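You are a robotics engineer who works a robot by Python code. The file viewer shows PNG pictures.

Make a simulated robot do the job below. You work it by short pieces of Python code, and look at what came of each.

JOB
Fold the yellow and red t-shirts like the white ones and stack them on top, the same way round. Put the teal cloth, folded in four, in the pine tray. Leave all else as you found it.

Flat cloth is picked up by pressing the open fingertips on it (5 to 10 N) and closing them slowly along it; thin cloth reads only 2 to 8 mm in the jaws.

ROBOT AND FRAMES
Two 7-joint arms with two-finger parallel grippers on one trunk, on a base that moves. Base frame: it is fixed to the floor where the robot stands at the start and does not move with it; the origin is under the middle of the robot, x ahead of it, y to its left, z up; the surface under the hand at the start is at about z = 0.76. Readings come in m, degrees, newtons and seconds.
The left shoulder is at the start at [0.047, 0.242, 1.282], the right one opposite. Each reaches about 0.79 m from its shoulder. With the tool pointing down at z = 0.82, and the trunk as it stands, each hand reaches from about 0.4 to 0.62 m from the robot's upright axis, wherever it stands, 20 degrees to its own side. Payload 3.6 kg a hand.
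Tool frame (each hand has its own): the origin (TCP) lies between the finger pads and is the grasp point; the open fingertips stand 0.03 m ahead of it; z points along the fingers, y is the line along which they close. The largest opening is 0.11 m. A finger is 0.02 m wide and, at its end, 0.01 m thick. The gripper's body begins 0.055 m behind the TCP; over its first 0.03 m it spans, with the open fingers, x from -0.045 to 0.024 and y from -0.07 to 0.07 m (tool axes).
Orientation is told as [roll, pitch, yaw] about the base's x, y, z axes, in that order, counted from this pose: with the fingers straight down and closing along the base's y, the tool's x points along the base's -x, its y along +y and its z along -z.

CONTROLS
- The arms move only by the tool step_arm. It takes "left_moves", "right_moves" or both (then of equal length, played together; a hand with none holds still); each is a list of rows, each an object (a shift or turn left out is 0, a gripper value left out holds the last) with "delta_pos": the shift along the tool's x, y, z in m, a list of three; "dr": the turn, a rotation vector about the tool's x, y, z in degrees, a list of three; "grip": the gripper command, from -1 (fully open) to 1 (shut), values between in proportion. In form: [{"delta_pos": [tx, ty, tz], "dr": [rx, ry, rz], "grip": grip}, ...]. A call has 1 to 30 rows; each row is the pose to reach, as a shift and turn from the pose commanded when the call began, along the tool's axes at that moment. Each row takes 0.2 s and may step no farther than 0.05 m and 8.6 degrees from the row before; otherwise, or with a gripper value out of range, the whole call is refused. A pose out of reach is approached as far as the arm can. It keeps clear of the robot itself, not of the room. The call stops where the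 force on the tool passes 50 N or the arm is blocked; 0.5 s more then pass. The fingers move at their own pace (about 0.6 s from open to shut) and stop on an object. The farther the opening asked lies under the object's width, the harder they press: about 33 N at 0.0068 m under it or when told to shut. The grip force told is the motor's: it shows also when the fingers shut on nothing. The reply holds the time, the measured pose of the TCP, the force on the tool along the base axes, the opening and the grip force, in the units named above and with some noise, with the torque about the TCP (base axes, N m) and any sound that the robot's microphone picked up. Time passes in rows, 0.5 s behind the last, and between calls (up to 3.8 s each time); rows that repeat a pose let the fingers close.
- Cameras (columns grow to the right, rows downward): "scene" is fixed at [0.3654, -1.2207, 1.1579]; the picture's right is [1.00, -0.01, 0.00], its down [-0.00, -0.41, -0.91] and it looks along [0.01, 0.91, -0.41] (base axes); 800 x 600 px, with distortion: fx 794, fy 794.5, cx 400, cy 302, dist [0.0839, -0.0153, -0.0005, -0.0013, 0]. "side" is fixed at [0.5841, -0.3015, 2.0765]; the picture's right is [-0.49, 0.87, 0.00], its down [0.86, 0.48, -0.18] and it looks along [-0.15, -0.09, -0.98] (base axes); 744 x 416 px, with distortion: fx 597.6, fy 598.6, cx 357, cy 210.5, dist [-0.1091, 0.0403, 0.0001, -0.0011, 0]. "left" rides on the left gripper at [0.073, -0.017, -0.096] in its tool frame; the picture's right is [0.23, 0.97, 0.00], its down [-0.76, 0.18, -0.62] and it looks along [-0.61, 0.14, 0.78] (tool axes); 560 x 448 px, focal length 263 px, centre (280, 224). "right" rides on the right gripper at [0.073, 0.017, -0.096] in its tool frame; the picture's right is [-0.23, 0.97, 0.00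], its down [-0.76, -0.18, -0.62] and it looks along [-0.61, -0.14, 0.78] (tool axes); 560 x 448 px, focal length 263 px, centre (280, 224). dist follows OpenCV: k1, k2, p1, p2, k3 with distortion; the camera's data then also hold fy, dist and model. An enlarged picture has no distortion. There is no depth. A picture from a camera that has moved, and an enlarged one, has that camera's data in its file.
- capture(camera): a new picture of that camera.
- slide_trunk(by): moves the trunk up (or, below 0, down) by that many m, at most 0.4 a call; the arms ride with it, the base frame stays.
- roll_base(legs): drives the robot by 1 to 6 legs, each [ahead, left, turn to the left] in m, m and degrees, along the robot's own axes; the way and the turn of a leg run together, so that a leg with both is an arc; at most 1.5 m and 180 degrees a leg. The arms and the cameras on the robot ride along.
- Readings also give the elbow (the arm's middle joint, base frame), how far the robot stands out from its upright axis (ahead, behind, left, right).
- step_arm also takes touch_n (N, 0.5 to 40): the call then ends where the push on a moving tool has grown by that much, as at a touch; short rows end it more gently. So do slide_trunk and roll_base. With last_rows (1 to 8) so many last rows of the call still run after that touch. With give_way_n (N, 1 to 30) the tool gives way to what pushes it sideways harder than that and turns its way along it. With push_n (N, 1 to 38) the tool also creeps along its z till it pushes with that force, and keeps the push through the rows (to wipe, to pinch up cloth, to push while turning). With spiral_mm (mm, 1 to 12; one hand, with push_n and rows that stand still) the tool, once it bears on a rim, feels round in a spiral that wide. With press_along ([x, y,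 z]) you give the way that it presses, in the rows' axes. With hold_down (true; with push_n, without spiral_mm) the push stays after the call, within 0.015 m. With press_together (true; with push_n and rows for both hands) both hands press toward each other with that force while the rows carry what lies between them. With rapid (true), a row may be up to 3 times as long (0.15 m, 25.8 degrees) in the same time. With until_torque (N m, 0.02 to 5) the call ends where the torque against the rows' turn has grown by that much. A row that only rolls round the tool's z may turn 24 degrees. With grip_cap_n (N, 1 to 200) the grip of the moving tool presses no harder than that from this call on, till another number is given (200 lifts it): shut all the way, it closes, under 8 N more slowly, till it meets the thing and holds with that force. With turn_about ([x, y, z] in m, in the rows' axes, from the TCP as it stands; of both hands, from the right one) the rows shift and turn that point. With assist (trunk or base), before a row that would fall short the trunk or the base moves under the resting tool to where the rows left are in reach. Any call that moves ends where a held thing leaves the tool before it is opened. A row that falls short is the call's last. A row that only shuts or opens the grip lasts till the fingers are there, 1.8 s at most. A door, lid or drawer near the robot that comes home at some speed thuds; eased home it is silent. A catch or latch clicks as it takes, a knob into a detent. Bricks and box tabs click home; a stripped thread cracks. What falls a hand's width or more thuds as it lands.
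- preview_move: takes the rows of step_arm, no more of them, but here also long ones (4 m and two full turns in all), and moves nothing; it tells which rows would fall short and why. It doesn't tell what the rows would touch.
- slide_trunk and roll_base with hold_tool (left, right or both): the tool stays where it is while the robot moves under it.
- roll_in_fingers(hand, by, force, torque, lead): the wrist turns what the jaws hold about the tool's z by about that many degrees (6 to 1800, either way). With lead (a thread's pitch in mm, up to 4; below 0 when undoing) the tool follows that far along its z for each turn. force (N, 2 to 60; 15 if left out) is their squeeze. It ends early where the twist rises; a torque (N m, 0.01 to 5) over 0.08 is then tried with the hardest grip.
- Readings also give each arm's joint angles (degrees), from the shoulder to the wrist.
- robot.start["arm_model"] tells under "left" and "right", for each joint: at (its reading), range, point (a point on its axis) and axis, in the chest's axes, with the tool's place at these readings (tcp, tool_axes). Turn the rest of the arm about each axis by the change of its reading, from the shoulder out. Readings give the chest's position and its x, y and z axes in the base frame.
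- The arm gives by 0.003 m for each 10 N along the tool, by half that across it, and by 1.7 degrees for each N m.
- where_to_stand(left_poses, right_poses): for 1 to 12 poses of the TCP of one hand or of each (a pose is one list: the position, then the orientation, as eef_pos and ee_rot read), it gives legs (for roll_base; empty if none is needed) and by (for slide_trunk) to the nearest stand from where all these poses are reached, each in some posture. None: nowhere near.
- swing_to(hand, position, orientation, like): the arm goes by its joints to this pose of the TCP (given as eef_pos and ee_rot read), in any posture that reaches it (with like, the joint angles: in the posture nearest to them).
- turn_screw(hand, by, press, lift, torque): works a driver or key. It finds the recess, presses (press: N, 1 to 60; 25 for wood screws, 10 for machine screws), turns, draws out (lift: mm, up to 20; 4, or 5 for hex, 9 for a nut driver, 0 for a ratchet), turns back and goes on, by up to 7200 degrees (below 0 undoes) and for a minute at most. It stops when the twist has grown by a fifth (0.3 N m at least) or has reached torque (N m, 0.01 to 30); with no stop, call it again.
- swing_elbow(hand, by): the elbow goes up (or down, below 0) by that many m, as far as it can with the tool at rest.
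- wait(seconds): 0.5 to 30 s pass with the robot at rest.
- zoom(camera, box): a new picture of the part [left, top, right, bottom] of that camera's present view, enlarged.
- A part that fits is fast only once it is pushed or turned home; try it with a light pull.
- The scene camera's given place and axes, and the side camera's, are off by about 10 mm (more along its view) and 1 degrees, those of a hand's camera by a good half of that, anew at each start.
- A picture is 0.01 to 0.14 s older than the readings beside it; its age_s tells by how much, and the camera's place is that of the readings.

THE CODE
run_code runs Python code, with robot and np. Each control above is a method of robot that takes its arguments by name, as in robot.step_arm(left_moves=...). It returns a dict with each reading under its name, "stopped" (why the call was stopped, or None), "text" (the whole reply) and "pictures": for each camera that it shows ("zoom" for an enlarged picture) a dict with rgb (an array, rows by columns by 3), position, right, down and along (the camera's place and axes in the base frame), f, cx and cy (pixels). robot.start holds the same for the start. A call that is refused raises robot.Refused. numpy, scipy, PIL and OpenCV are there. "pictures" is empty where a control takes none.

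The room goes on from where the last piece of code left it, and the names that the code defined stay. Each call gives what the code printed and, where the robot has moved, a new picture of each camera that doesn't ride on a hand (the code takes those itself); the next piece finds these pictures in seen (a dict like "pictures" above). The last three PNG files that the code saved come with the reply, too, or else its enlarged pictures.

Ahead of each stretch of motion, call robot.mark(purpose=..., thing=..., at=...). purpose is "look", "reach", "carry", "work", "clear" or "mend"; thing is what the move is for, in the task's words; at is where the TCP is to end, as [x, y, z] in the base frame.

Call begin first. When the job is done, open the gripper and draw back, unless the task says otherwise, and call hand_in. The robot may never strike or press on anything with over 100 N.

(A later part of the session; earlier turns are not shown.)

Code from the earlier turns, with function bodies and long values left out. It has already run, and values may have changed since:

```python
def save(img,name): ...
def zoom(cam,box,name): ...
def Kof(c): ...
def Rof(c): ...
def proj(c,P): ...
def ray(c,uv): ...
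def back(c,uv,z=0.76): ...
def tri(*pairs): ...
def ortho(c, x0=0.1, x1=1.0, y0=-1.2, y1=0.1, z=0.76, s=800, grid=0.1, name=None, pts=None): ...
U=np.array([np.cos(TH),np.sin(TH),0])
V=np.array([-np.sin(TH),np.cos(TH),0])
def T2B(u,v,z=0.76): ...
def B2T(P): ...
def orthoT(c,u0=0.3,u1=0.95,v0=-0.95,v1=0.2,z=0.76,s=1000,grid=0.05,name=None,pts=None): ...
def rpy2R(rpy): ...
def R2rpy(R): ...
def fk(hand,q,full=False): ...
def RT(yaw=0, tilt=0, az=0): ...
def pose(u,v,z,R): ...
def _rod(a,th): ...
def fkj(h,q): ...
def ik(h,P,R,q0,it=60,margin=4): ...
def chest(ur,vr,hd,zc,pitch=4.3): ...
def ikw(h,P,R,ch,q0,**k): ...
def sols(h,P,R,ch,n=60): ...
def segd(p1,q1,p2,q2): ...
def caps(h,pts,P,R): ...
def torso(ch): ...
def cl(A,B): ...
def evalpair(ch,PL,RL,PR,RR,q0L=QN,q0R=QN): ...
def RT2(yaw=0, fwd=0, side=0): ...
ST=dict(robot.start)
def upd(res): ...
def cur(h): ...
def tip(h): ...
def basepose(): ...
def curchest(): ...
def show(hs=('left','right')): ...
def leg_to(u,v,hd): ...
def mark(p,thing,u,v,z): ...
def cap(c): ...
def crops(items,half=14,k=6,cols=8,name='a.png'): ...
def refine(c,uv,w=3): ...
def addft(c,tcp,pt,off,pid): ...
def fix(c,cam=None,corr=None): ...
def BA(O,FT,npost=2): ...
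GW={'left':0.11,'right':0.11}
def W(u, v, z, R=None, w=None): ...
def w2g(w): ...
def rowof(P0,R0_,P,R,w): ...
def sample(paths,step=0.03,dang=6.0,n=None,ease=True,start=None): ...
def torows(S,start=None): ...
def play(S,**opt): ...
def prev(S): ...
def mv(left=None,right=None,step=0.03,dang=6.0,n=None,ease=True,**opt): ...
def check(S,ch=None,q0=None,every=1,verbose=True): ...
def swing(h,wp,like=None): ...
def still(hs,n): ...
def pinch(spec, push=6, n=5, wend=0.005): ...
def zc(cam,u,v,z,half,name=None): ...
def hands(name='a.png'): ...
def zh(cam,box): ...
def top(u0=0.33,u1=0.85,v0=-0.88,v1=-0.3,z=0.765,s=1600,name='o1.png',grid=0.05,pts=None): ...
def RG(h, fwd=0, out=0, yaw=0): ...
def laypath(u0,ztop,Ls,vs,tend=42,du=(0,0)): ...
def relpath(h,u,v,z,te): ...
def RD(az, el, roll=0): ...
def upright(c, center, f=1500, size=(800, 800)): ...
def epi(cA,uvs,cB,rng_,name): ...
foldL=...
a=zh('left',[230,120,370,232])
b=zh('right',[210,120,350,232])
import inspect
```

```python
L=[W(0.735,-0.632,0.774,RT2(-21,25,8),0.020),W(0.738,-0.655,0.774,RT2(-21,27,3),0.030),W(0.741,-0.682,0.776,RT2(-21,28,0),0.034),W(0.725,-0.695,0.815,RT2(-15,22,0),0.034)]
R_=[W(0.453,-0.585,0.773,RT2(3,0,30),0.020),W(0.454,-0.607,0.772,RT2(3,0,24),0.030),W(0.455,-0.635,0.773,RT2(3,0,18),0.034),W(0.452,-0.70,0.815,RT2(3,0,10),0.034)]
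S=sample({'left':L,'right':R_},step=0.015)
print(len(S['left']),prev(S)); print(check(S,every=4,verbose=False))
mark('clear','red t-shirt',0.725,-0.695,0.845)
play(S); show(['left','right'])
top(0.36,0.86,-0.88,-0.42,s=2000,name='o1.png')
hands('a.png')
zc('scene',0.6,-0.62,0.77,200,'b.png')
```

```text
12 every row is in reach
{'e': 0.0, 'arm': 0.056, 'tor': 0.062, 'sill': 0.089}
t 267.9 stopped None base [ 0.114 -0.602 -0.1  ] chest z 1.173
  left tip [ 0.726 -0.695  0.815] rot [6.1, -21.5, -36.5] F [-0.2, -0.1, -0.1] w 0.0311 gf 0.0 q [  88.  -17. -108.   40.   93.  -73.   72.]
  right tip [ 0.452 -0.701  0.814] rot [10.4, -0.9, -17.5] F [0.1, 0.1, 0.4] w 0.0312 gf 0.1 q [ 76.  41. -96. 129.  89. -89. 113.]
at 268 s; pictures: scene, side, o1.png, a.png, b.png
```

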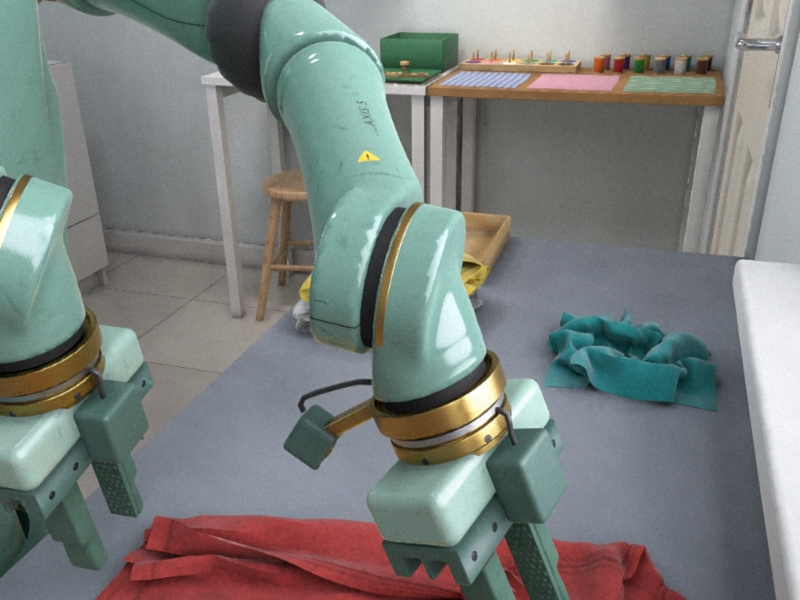

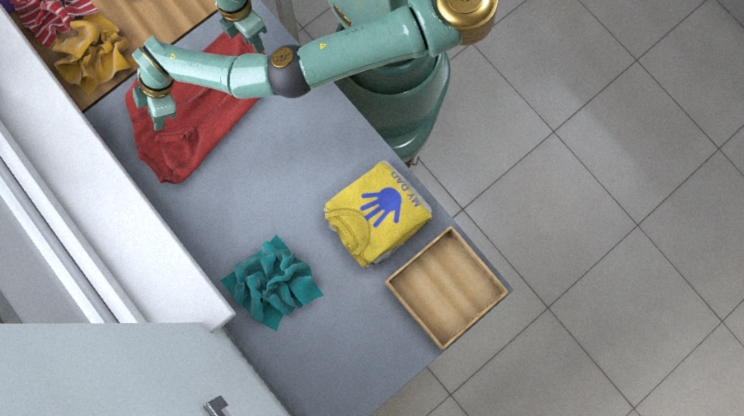

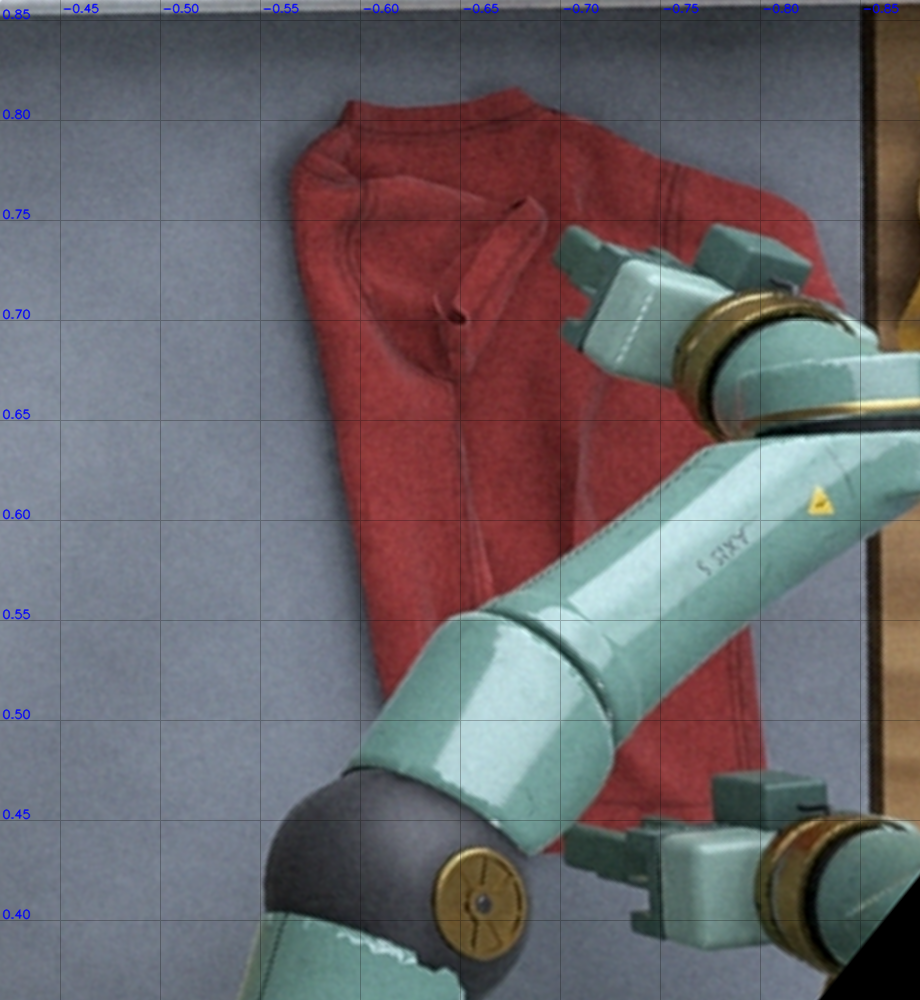

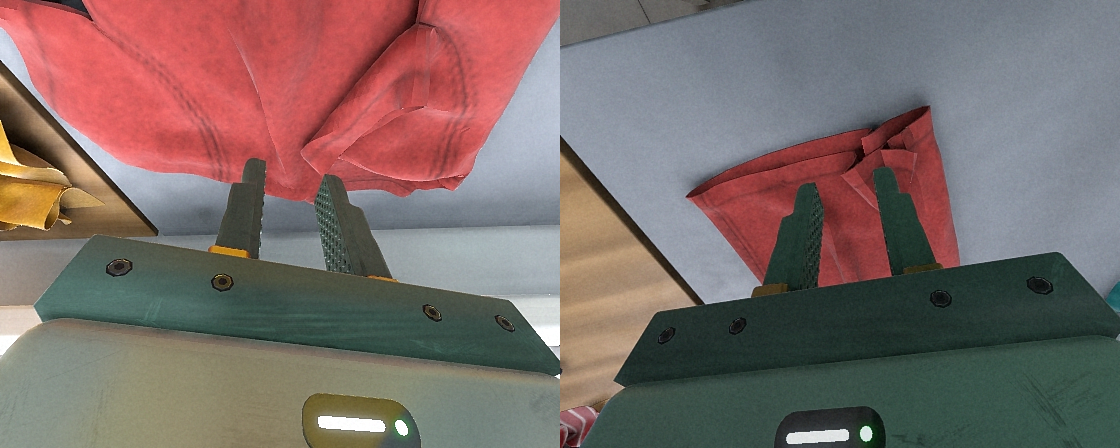

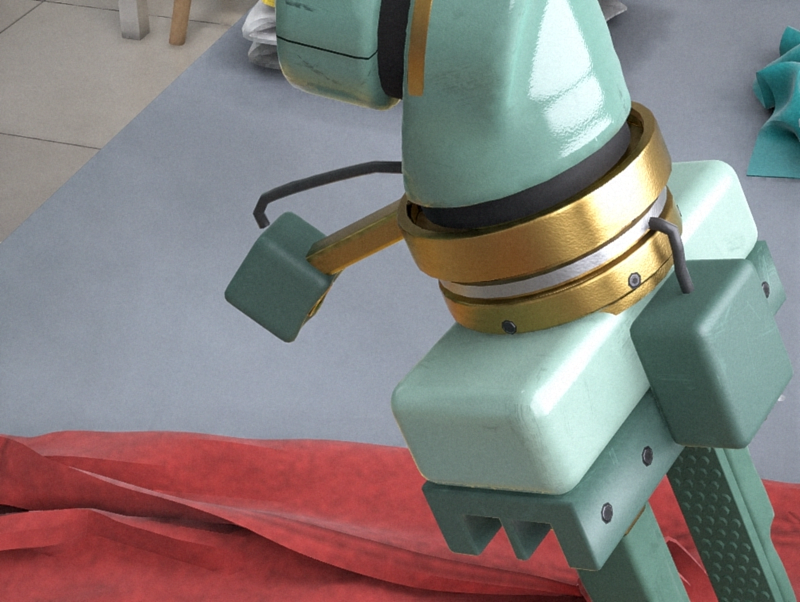

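```python
z1=zh('right',[110,60,430,316]); save(z1['rgb'],'a.png')
orthoT(fix(z1),0.38,0.56,-0.85,-0.58,z=0.766,s=3500,name='o1.png',grid=0.02)
zc('scene',0.5,-0.66,0.77,170,'b.png')
```

```text
at 268 s; pictures: a.png, o1.png, b.png
```

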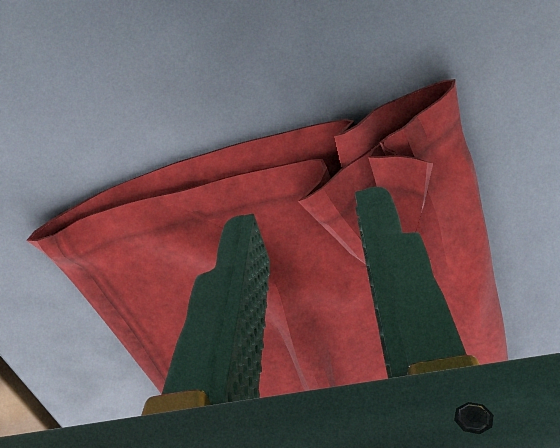

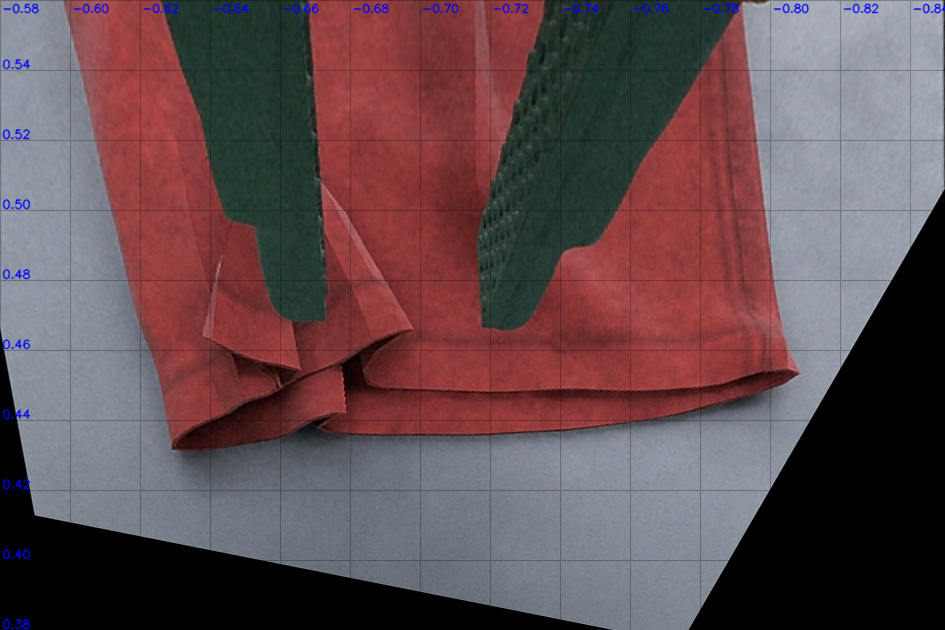

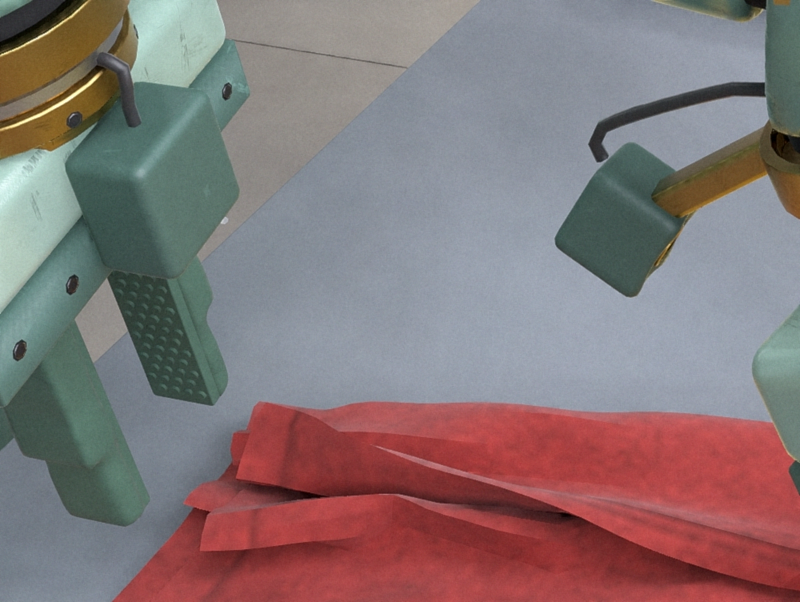

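```python
RL=RT2(0,0,-33); RR=RT2(0,0,33)
L=[W(0.62,-0.61,0.835,RT2(-8,12,-15),0.015),W(0.505,-0.60,0.812,RL,0.0)]
R_=[W(0.455,-0.70,0.815,RT2(2,0,24),0.015),W(0.462,-0.675,0.81,RR,0.0)]
S=sample({'left':L,'right':R_},step=0.03)
print(len(S['left']),prev(S)); print(check(S,every=2))
S2=sample({'left':L+[W(0.50,-0.625,0.775,RL)],'right':R_+[W(0.465,-0.642,0.778,RR)]},step=0.03)
print(prev(S2)); print(check(S2,every=20))
```

```text
12 every row is in reach
0 eL 0.000 eR 0.000 arm 0.081 tor 0.072 sill 0.107 [  89.  -15. -108.   44.   93.  -73.   74.] [ 76.  42. -95. 129.  89. -88. 112.]
2 eL 0.000 eR 0.000 arm 0.062 tor 0.077 sill 0.133 [  93.   -1. -107.   68.   93.  -72.   84.] [ 74.  45. -93. 129.  87. -83. 107.]
4 eL 0.000 eR 0.000 arm 0.061 tor 0.085 sill 0.171 [  94.   12. -107.   86.   92.  -69.   91.] [ 71.  49. -91. 129.  86. -77. 101.]
6 eL 0.000 eR 0.000 arm 0.071 tor 0.092 sill 0.206 [  93.   20. -106.   98.   90.  -64.   96.] [ 68.  51. -89. 129.  85. -70.  95.]
8 eL 0.000 eR 0.000 arm 0.068 tor 0.094 sill 0.244 [  88.   28. -104.  107.   88.  -57.   96.] [ 66.  52. -88. 127.  84. -65.  91.]
10 eL 0.000 eR 0.000 arm 0.058 tor 0.094 sill 0.280 [  83.   33. -104.  113.   85.  -50.   95.] [ 64.  51. -87. 126.  83. -61.  89.]
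11 eL 0.000 eR 0.000 arm 0.057 tor 0.094 sill 0.284 [  82.   34. -104.  113.   84.  -49.   95.] [ 64.  51. -87. 125.  83. -60.  88.]
{'e': 0.0, 'arm': 0.057, 'tor': 0.072, 'sill': 0.107}
every row is in reach
0 eL 0.000 eR 0.000 arm 0.081 tor 0.072 sill 0.106 [  89.  -15. -108.   44.   93.  -73.   74.] [ 76.  42. -95. 129.  89. -88. 112.]
13 eL 0.000 eR 0.000 arm 0.001 tor 0.089 sill 0.286 [  78.   28. -105.  108.   78.  -46.   97.] [ 60.  43. -87. 119.  78. -60.  90.]
{'e': 0.0, 'arm': 0.001, 'tor': 0.072, 'sill': 0.106}
at 268 s; pictures: scene, side
```

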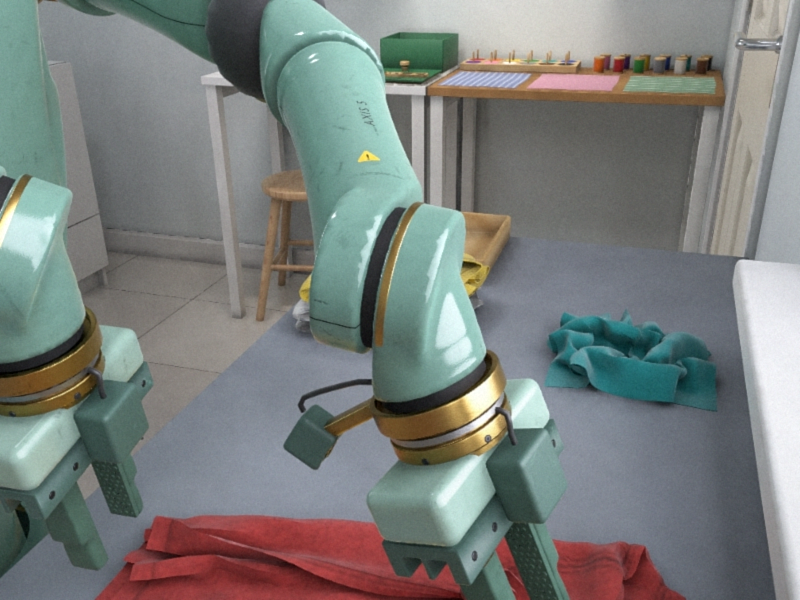

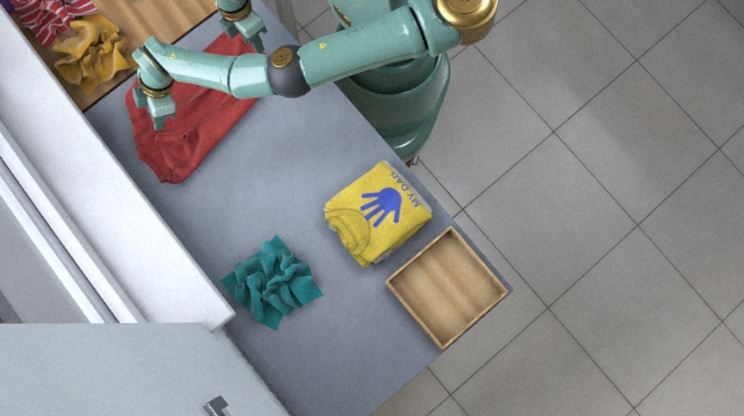

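```python
RL=RT2(0,0,-36); RR=RT2(0,0,36)
L=[W(0.62,-0.61,0.832,RT2(-8,12,-15),0.015),W(0.515,-0.603,0.805,RL,0.0)]
R_=[W(0.455,-0.69,0.813,RT2(2,0,24),0.015),W(0.464,-0.662,0.805,RR,0.0)]
S=sample({'left':L,'right':R_},step=0.03)
print(check(S,every=2,verbose=False))
mark('mend','red t-shirt',0.515,-0.59,0.83)
play(S); show(['left','right'])
top(0.36,0.86,-0.88,-0.42,s=2000,name='o1.png')
a,b=hands('a.png')
zc('scene',0.5,-0.66,0.77,170,'b.png')
```

```text
{'e': 0.0, 'arm': 0.056, 'tor': 0.072, 'sill': 0.108}
t 270.7 stopped None base [ 0.114 -0.602 -0.1  ] chest z 1.1731
  left tip [ 0.514 -0.604  0.806] rot [-36.0, 0.5, -20.2] F [0.0, 0.2, 0.2] w 0.0 gf 25.1 q [  79.   34. -102.  110.   87.  -46.   88.]
  right tip [ 0.464 -0.661  0.805] rot [35.6, -0.1, -20.4] F [0.4, -0.2, 0.3] w 0.0 gf 23.4 q [ 62.  49. -86. 124.  82. -57.  86.]
at 271 s; pictures: scene, side, o1.png, a.png, b.png
```

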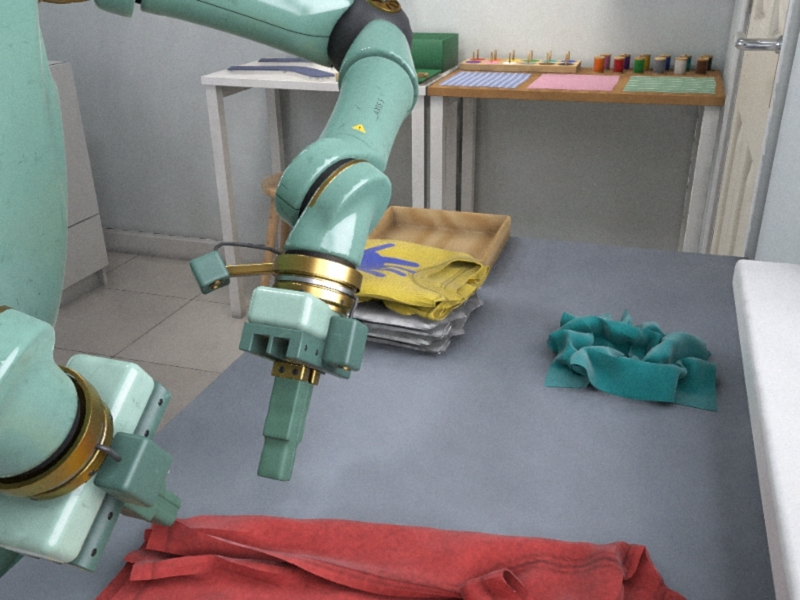

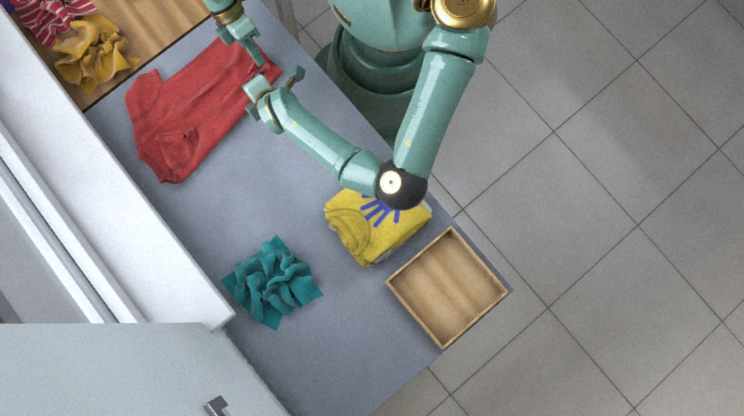

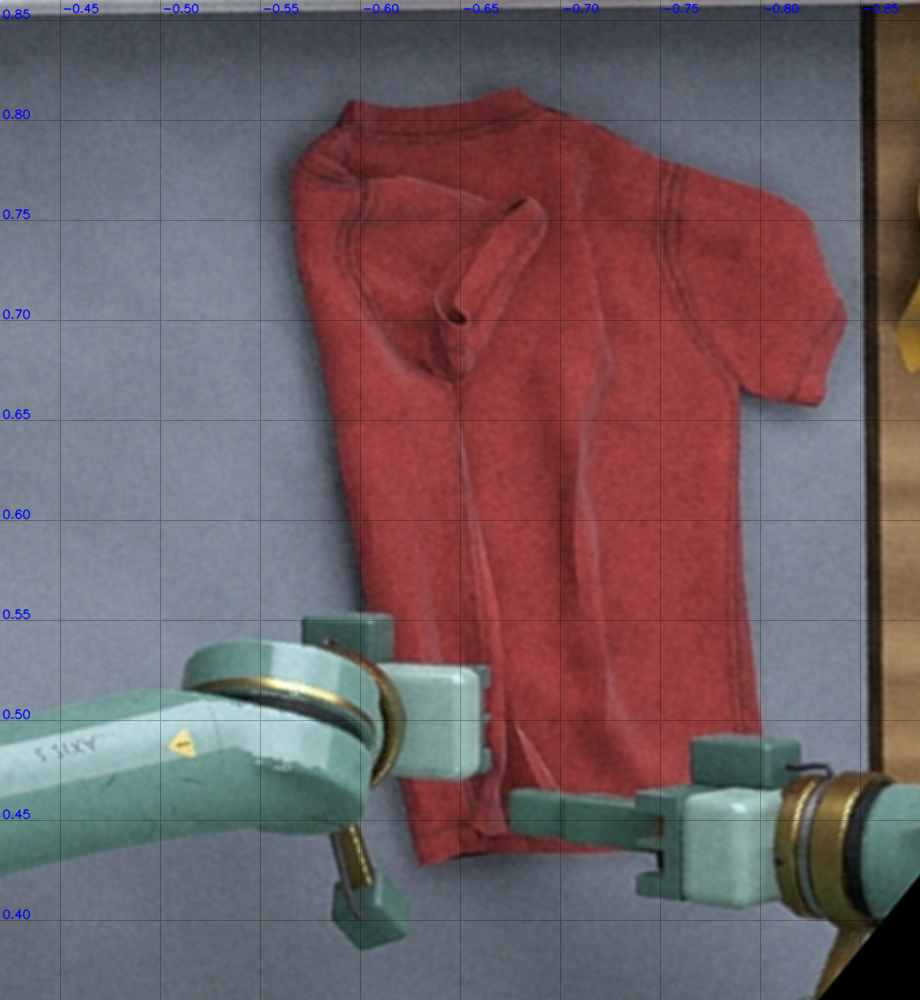

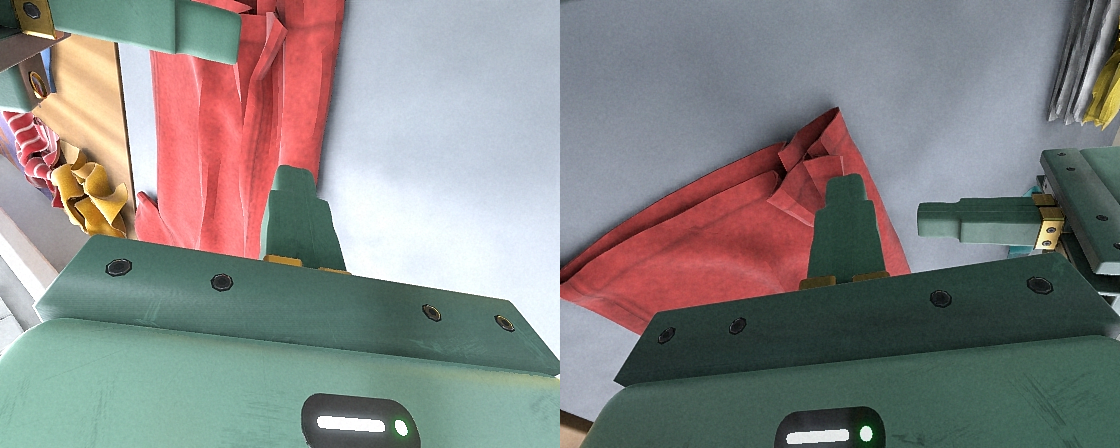

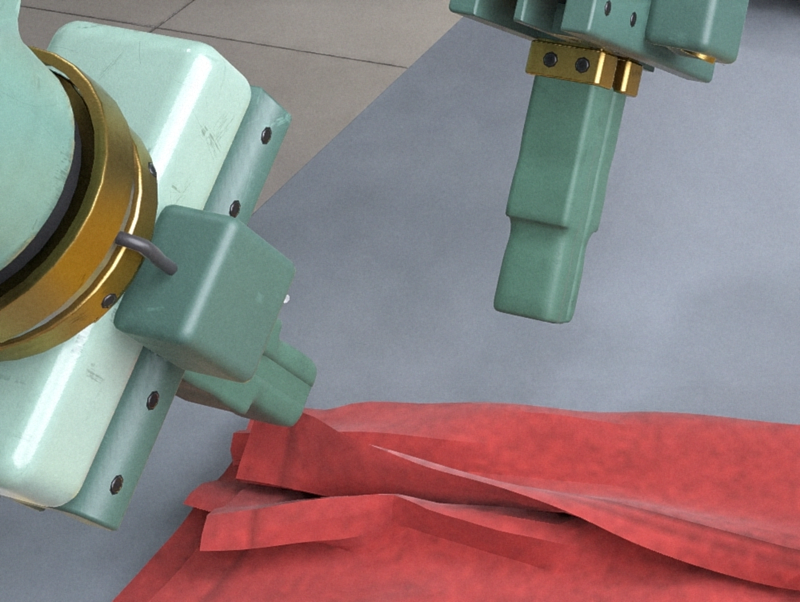

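```python
zl=zh('left',[170,0,370,160]); zr=zh('right',[170,80,330,208])
save(np.hstack([zl['rgb'],zr['rgb']]),'a.png')
zs=zc('side',0.47,-0.67,0.77,45,'b.png')
print(zl['rgb'].shape,zr['rgb'].shape,zs['rgb'].shape)
```

```text
(448, 560, 3) (448, 560, 3) (417, 744, 3)
at 271 s; pictures: a.png, b.png
```

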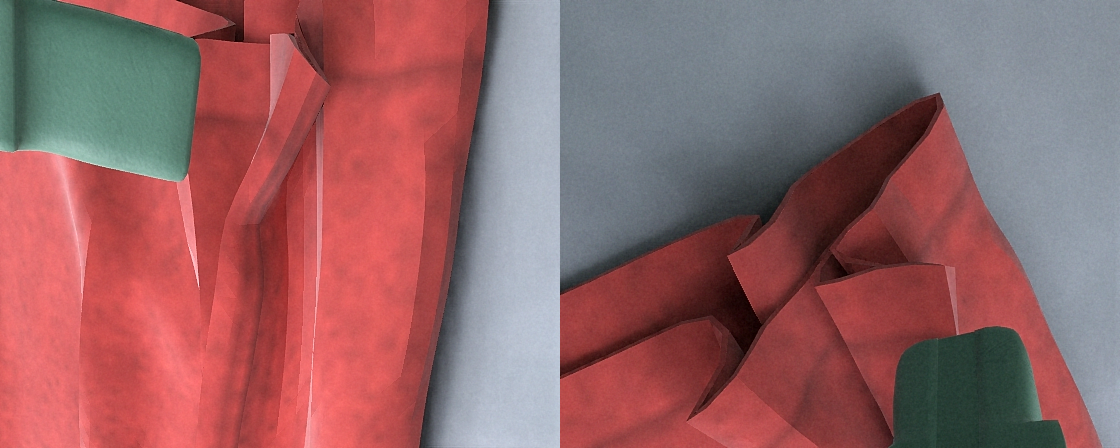

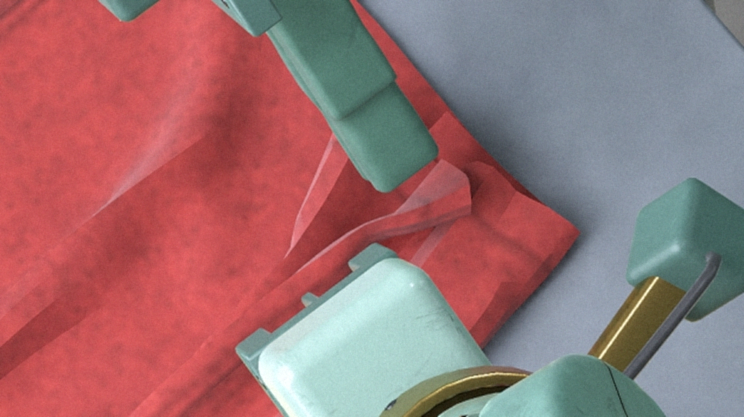

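```python
fl,fr,fs=fix(zl),fix(zr),fix(zs)
for nm,prs in dict(tip=[(fl,(330,86)),(fr,(395,267)),(fs,(470,208))],curl=[(fl,(291,34)),(fr,(380,266)),(fs,(466,175))],curl2=[(fl,(270,35)),(fr,(256,286)),(fs,(440,160))],fold=[(fr,(380,94)),(fs,(579,233))],pleat=[(fl,(198,288)),(fs,(287,258))]).items():
    P,e=tri(*prs); print(nm,np.round(B2T(P),3),e)
orthoT(fl,0.40,0.56,-0.74,-0.58,z=0.768,s=5000,name='o1.png',grid=0.01)
```

```text
tip [ 0.451 -0.645  0.783] [array([-18.2,   8.1]), array([ -2.3, -19.3]), array([0.6, 6.9])]
curl [ 0.446 -0.652  0.789] [array([-18.7,  14.9]), array([ -3.3, -22.5]), array([1.5, 5. ])]
curl2 [ 0.447 -0.668  0.774] [array([-12.4,  11.8]), array([ -2.9, -19.3]), array([-0.,  3.])]
fold [ 0.429 -0.629  0.766] [array([  1.3, -12.8]), array([-7.3,  1.6])]
pleat [ 0.498 -0.674  0.773] [array([3.6, 4.5]), array([-0.1, -4.9])]
at 271 s; pictures: o1.png
```

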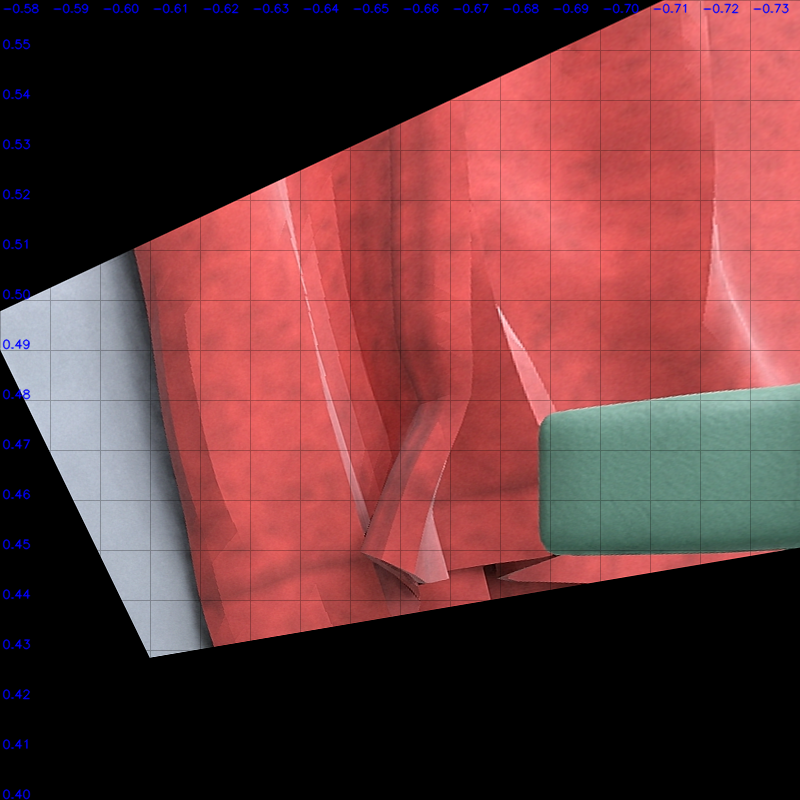

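```python
r=lambda s: RT2(0,0,s)
R_=[W(0.461,-0.632,0.799,r(36)),W(0.461,-0.625,0.781,r(36)),W(0.461,-0.655,0.779,r(34)),W(0.462,-0.70,0.783,r(28)),W(0.468,-0.755,0.779,r(20)),W(0.468,-0.765,0.771,r(18))]
L=[W(0.519,-0.592,0.806,r(-36)),W(0.519,-0.589,0.805,r(-36)),W(0.505,-0.594,0.803,r(-33)),W(0.48,-0.612,0.795,r(-27)),W(0.468,-0.632,0.781,r(-20)),W(0.468,-0.635,0.774,r(-18))]
S=sample({'left':L,'right':R_},step=0.018)
print(len(S['left']),prev(S)); print(check(S,every=1,verbose=False))
mark('mend','red t-shirt',0.468,-0.775,0.80)
play(S); show(['left','right'])
upd(robot.step_arm(**still(['left','right'],4),push_n=3)); show(['left','right'])
top(0.36,0.86,-0.88,-0.42,s=2000,name='o1.png')
a,b=hands('a.png')
zc('scene',0.5,-0.66,0.77,170,'b.png')
```

```text
14 every row is in reach
{'e': 0.0, 'arm': 0.041, 'tor': 0.07, 'sill': 0.269}
t 273.8 stopped None base [ 0.114 -0.602 -0.1  ] chest z 1.1731
  left tip [ 0.468 -0.635  0.774] rot [-17.9, -0.1, -20.1] F [0.0, -0.3, -0.2] w 0.0 gf 24.9 q [  82.   18. -108.  110.   81.  -67.  118.]
  right tip [ 0.468 -0.765  0.771] rot [18.0, 0.2, -20.0] F [0.2, 0.0, 0.1] w 0.0 gf 23.1 q [ 65.  56. -90. 123.  85. -71.  87.]
t 275.0 stopped None base [ 0.114 -0.602 -0.1  ] chest z 1.1731
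  left tip [ 0.468 -0.636  0.77 ] rot [-18.0, -0.1, -20.0] F [-0.1, -0.1, 0.6] w 0.0 gf 24.3 q [  82.   17. -108.  109.   81.  -67.  118.]
  right tip [ 0.468 -0.764  0.768] rot [18.0, 0.2, -20.0] F [0.2, 0.0, 0.5] w 0.0 gf 24.0 q [ 65.  56. -90. 123.  84. -71.  87.]
at 275 s; pictures: scene, side, o1.png, a.png, b.png
```

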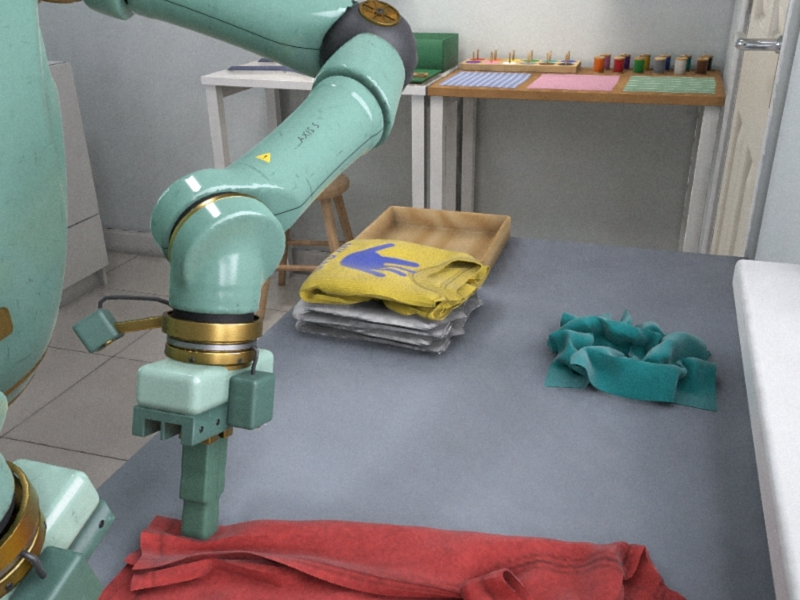

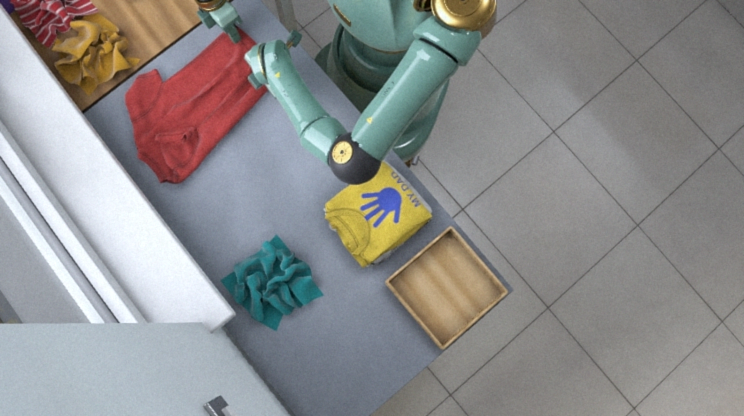

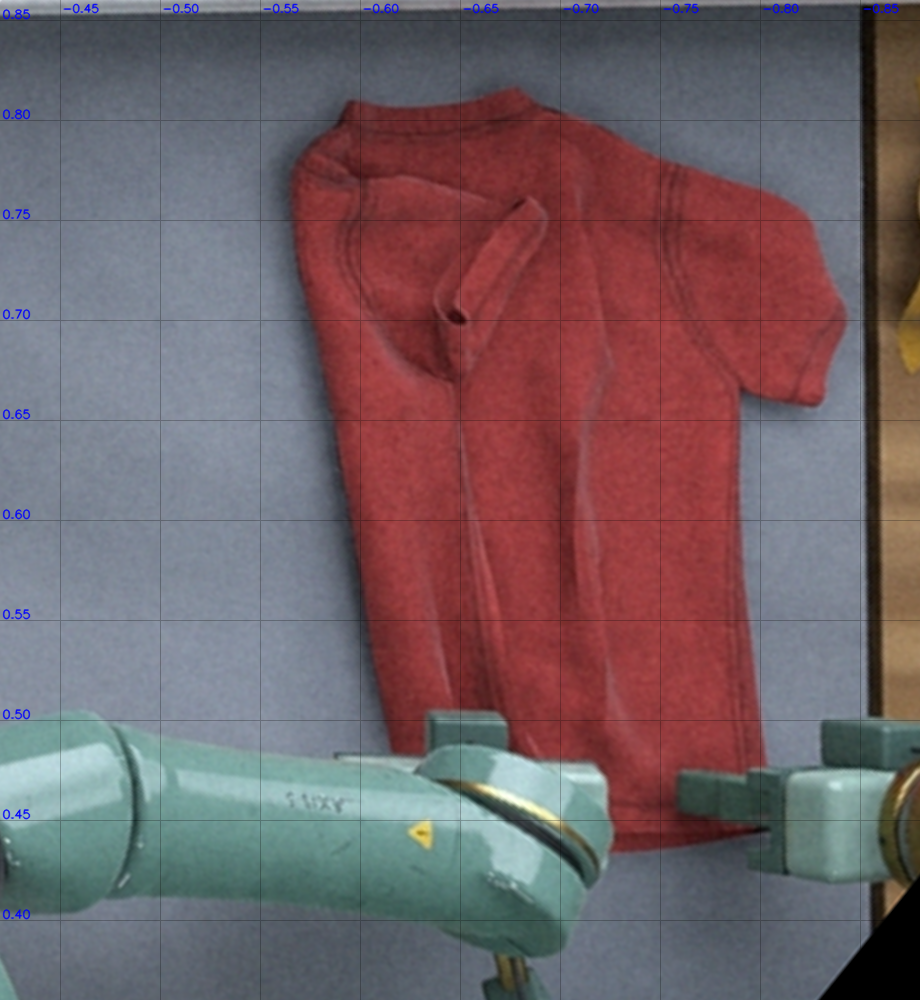

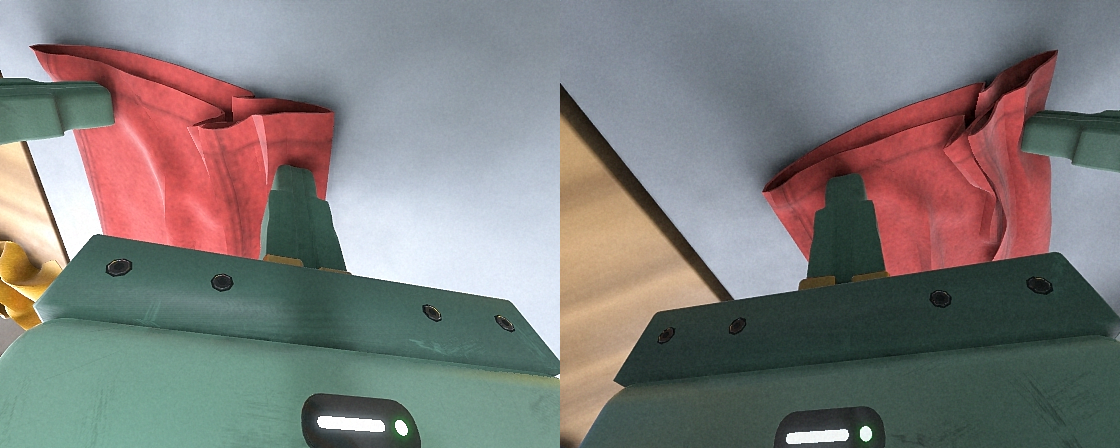

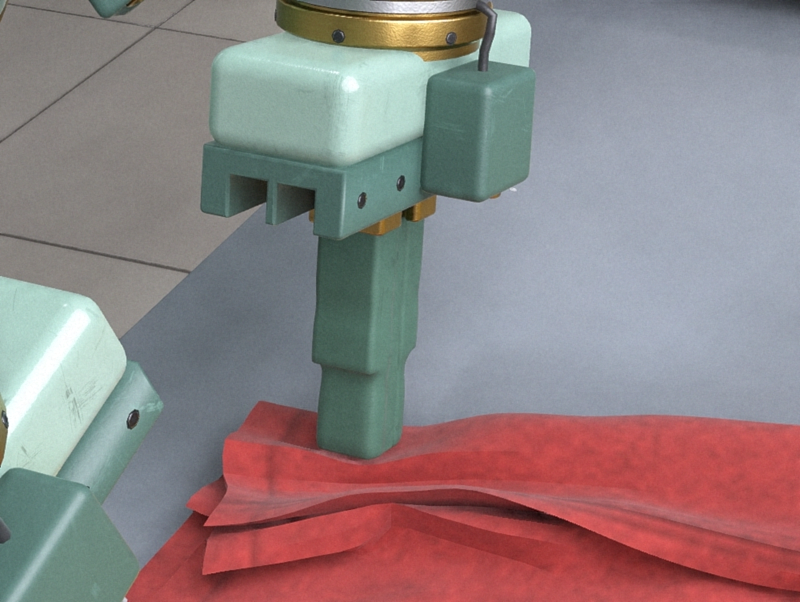

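```python
P,R=cur('left')
ds=[0,0,0,0.003,0.009,0.016,0.023,0.030,0.036,0.040,0.041,0.041]
kw={'left_moves':[{'delta_pos':[float(x) for x in R.T@(V*d-U*d*0.08)]} for d in ds],'right_moves':[{'delta_pos':[0,0,0]} for d in ds]}
mark('mend','red t-shirt',0.465,-0.586,0.797)
upd(robot.step_arm(**kw,push_n=3.5)); show(['left','right'])
top(0.36,0.86,-0.88,-0.42,s=2000,name='o1.png')
a,b=hands('a.png')
zc('scene',0.5,-0.66,0.77,170,'b.png')
```

```text
t 277.7 stopped None base [ 0.114 -0.602 -0.1  ] chest z 1.1732
  left tip [ 0.464 -0.598  0.766] rot [-18.2, -0.3, -20.1] F [-0.1, -2.6, 6.6] w 0.0 gf 25.4 q [  81.   24. -109.  114.   78.  -65.  115.]
  right tip [ 0.468 -0.763  0.766] rot [18.1, 0.2, -20.0] F [-0.1, 0.0, 3.7] w 0.0 gf 23.0 q [ 65.  56. -90. 122.  84. -70.  87.]
at 278 s; pictures: scene, side, o1.png, a.png, b.png
```

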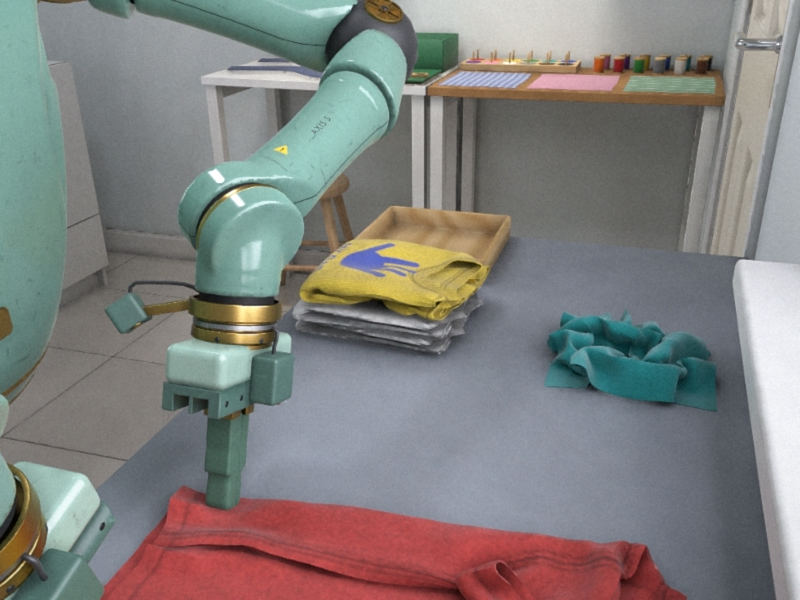

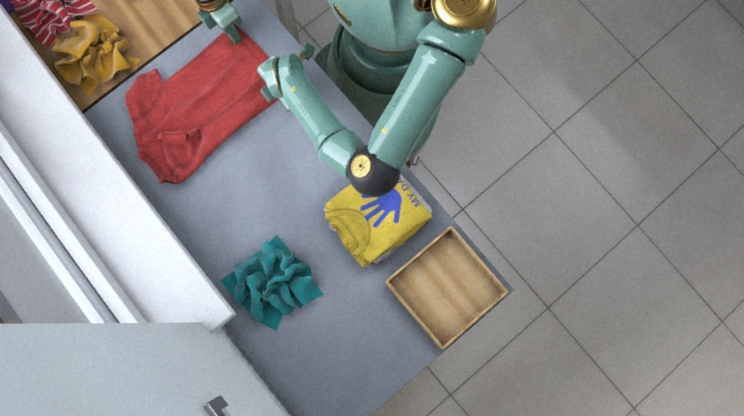

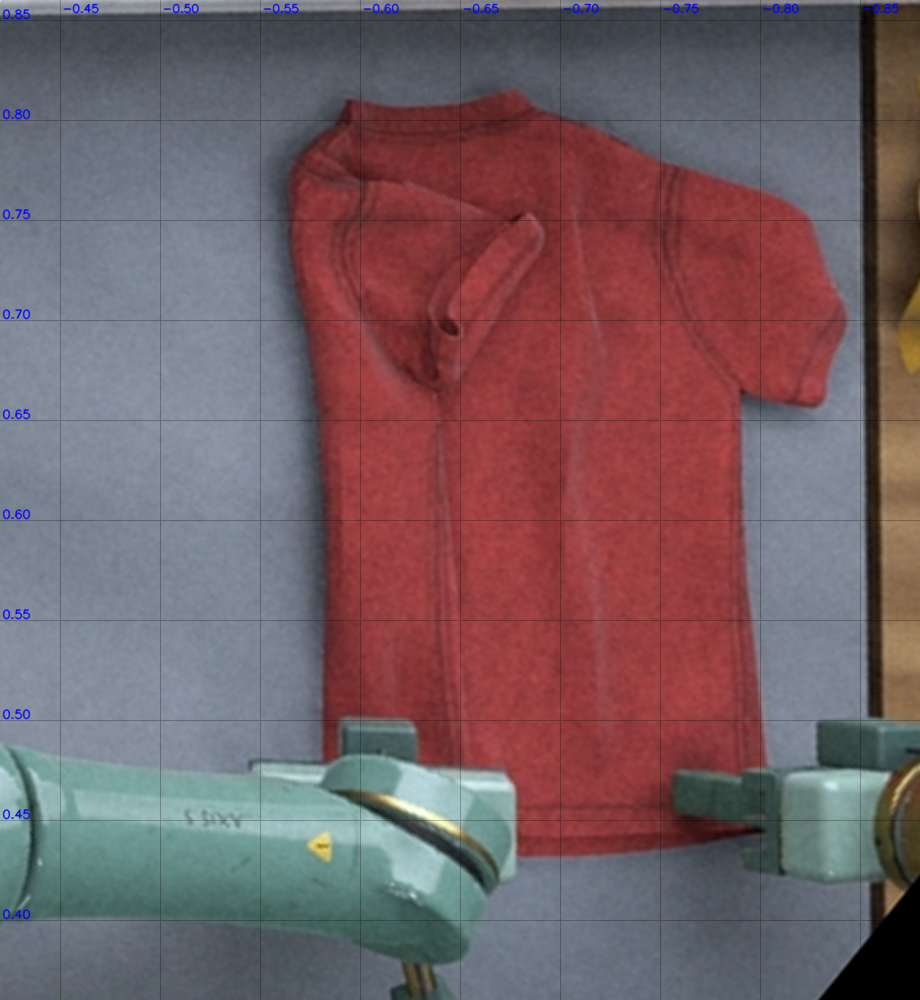

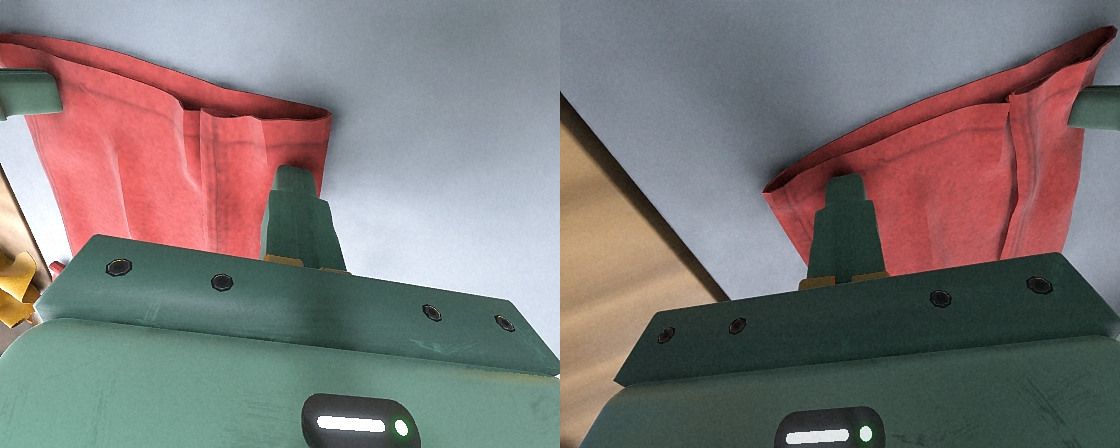

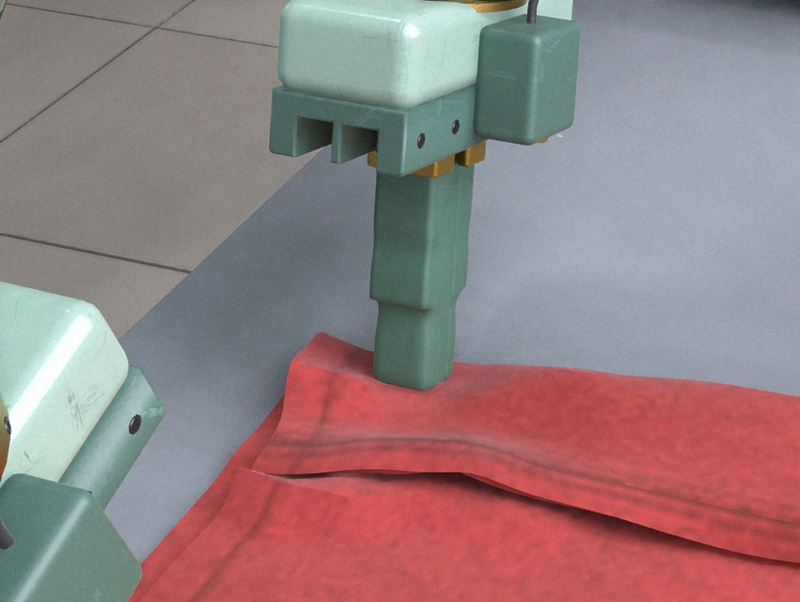

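```python
top(0.62,0.84,-0.86,-0.55,s=3400,name='o1.png',grid=0.02)
zs1=zc('scene',0.71,-0.65,0.775,90,'b.png')
zs2=zc('side',0.72,-0.71,0.77,62,'a.png')
```

```text
at 278 s; pictures: o1.png, b.png, a.png
```

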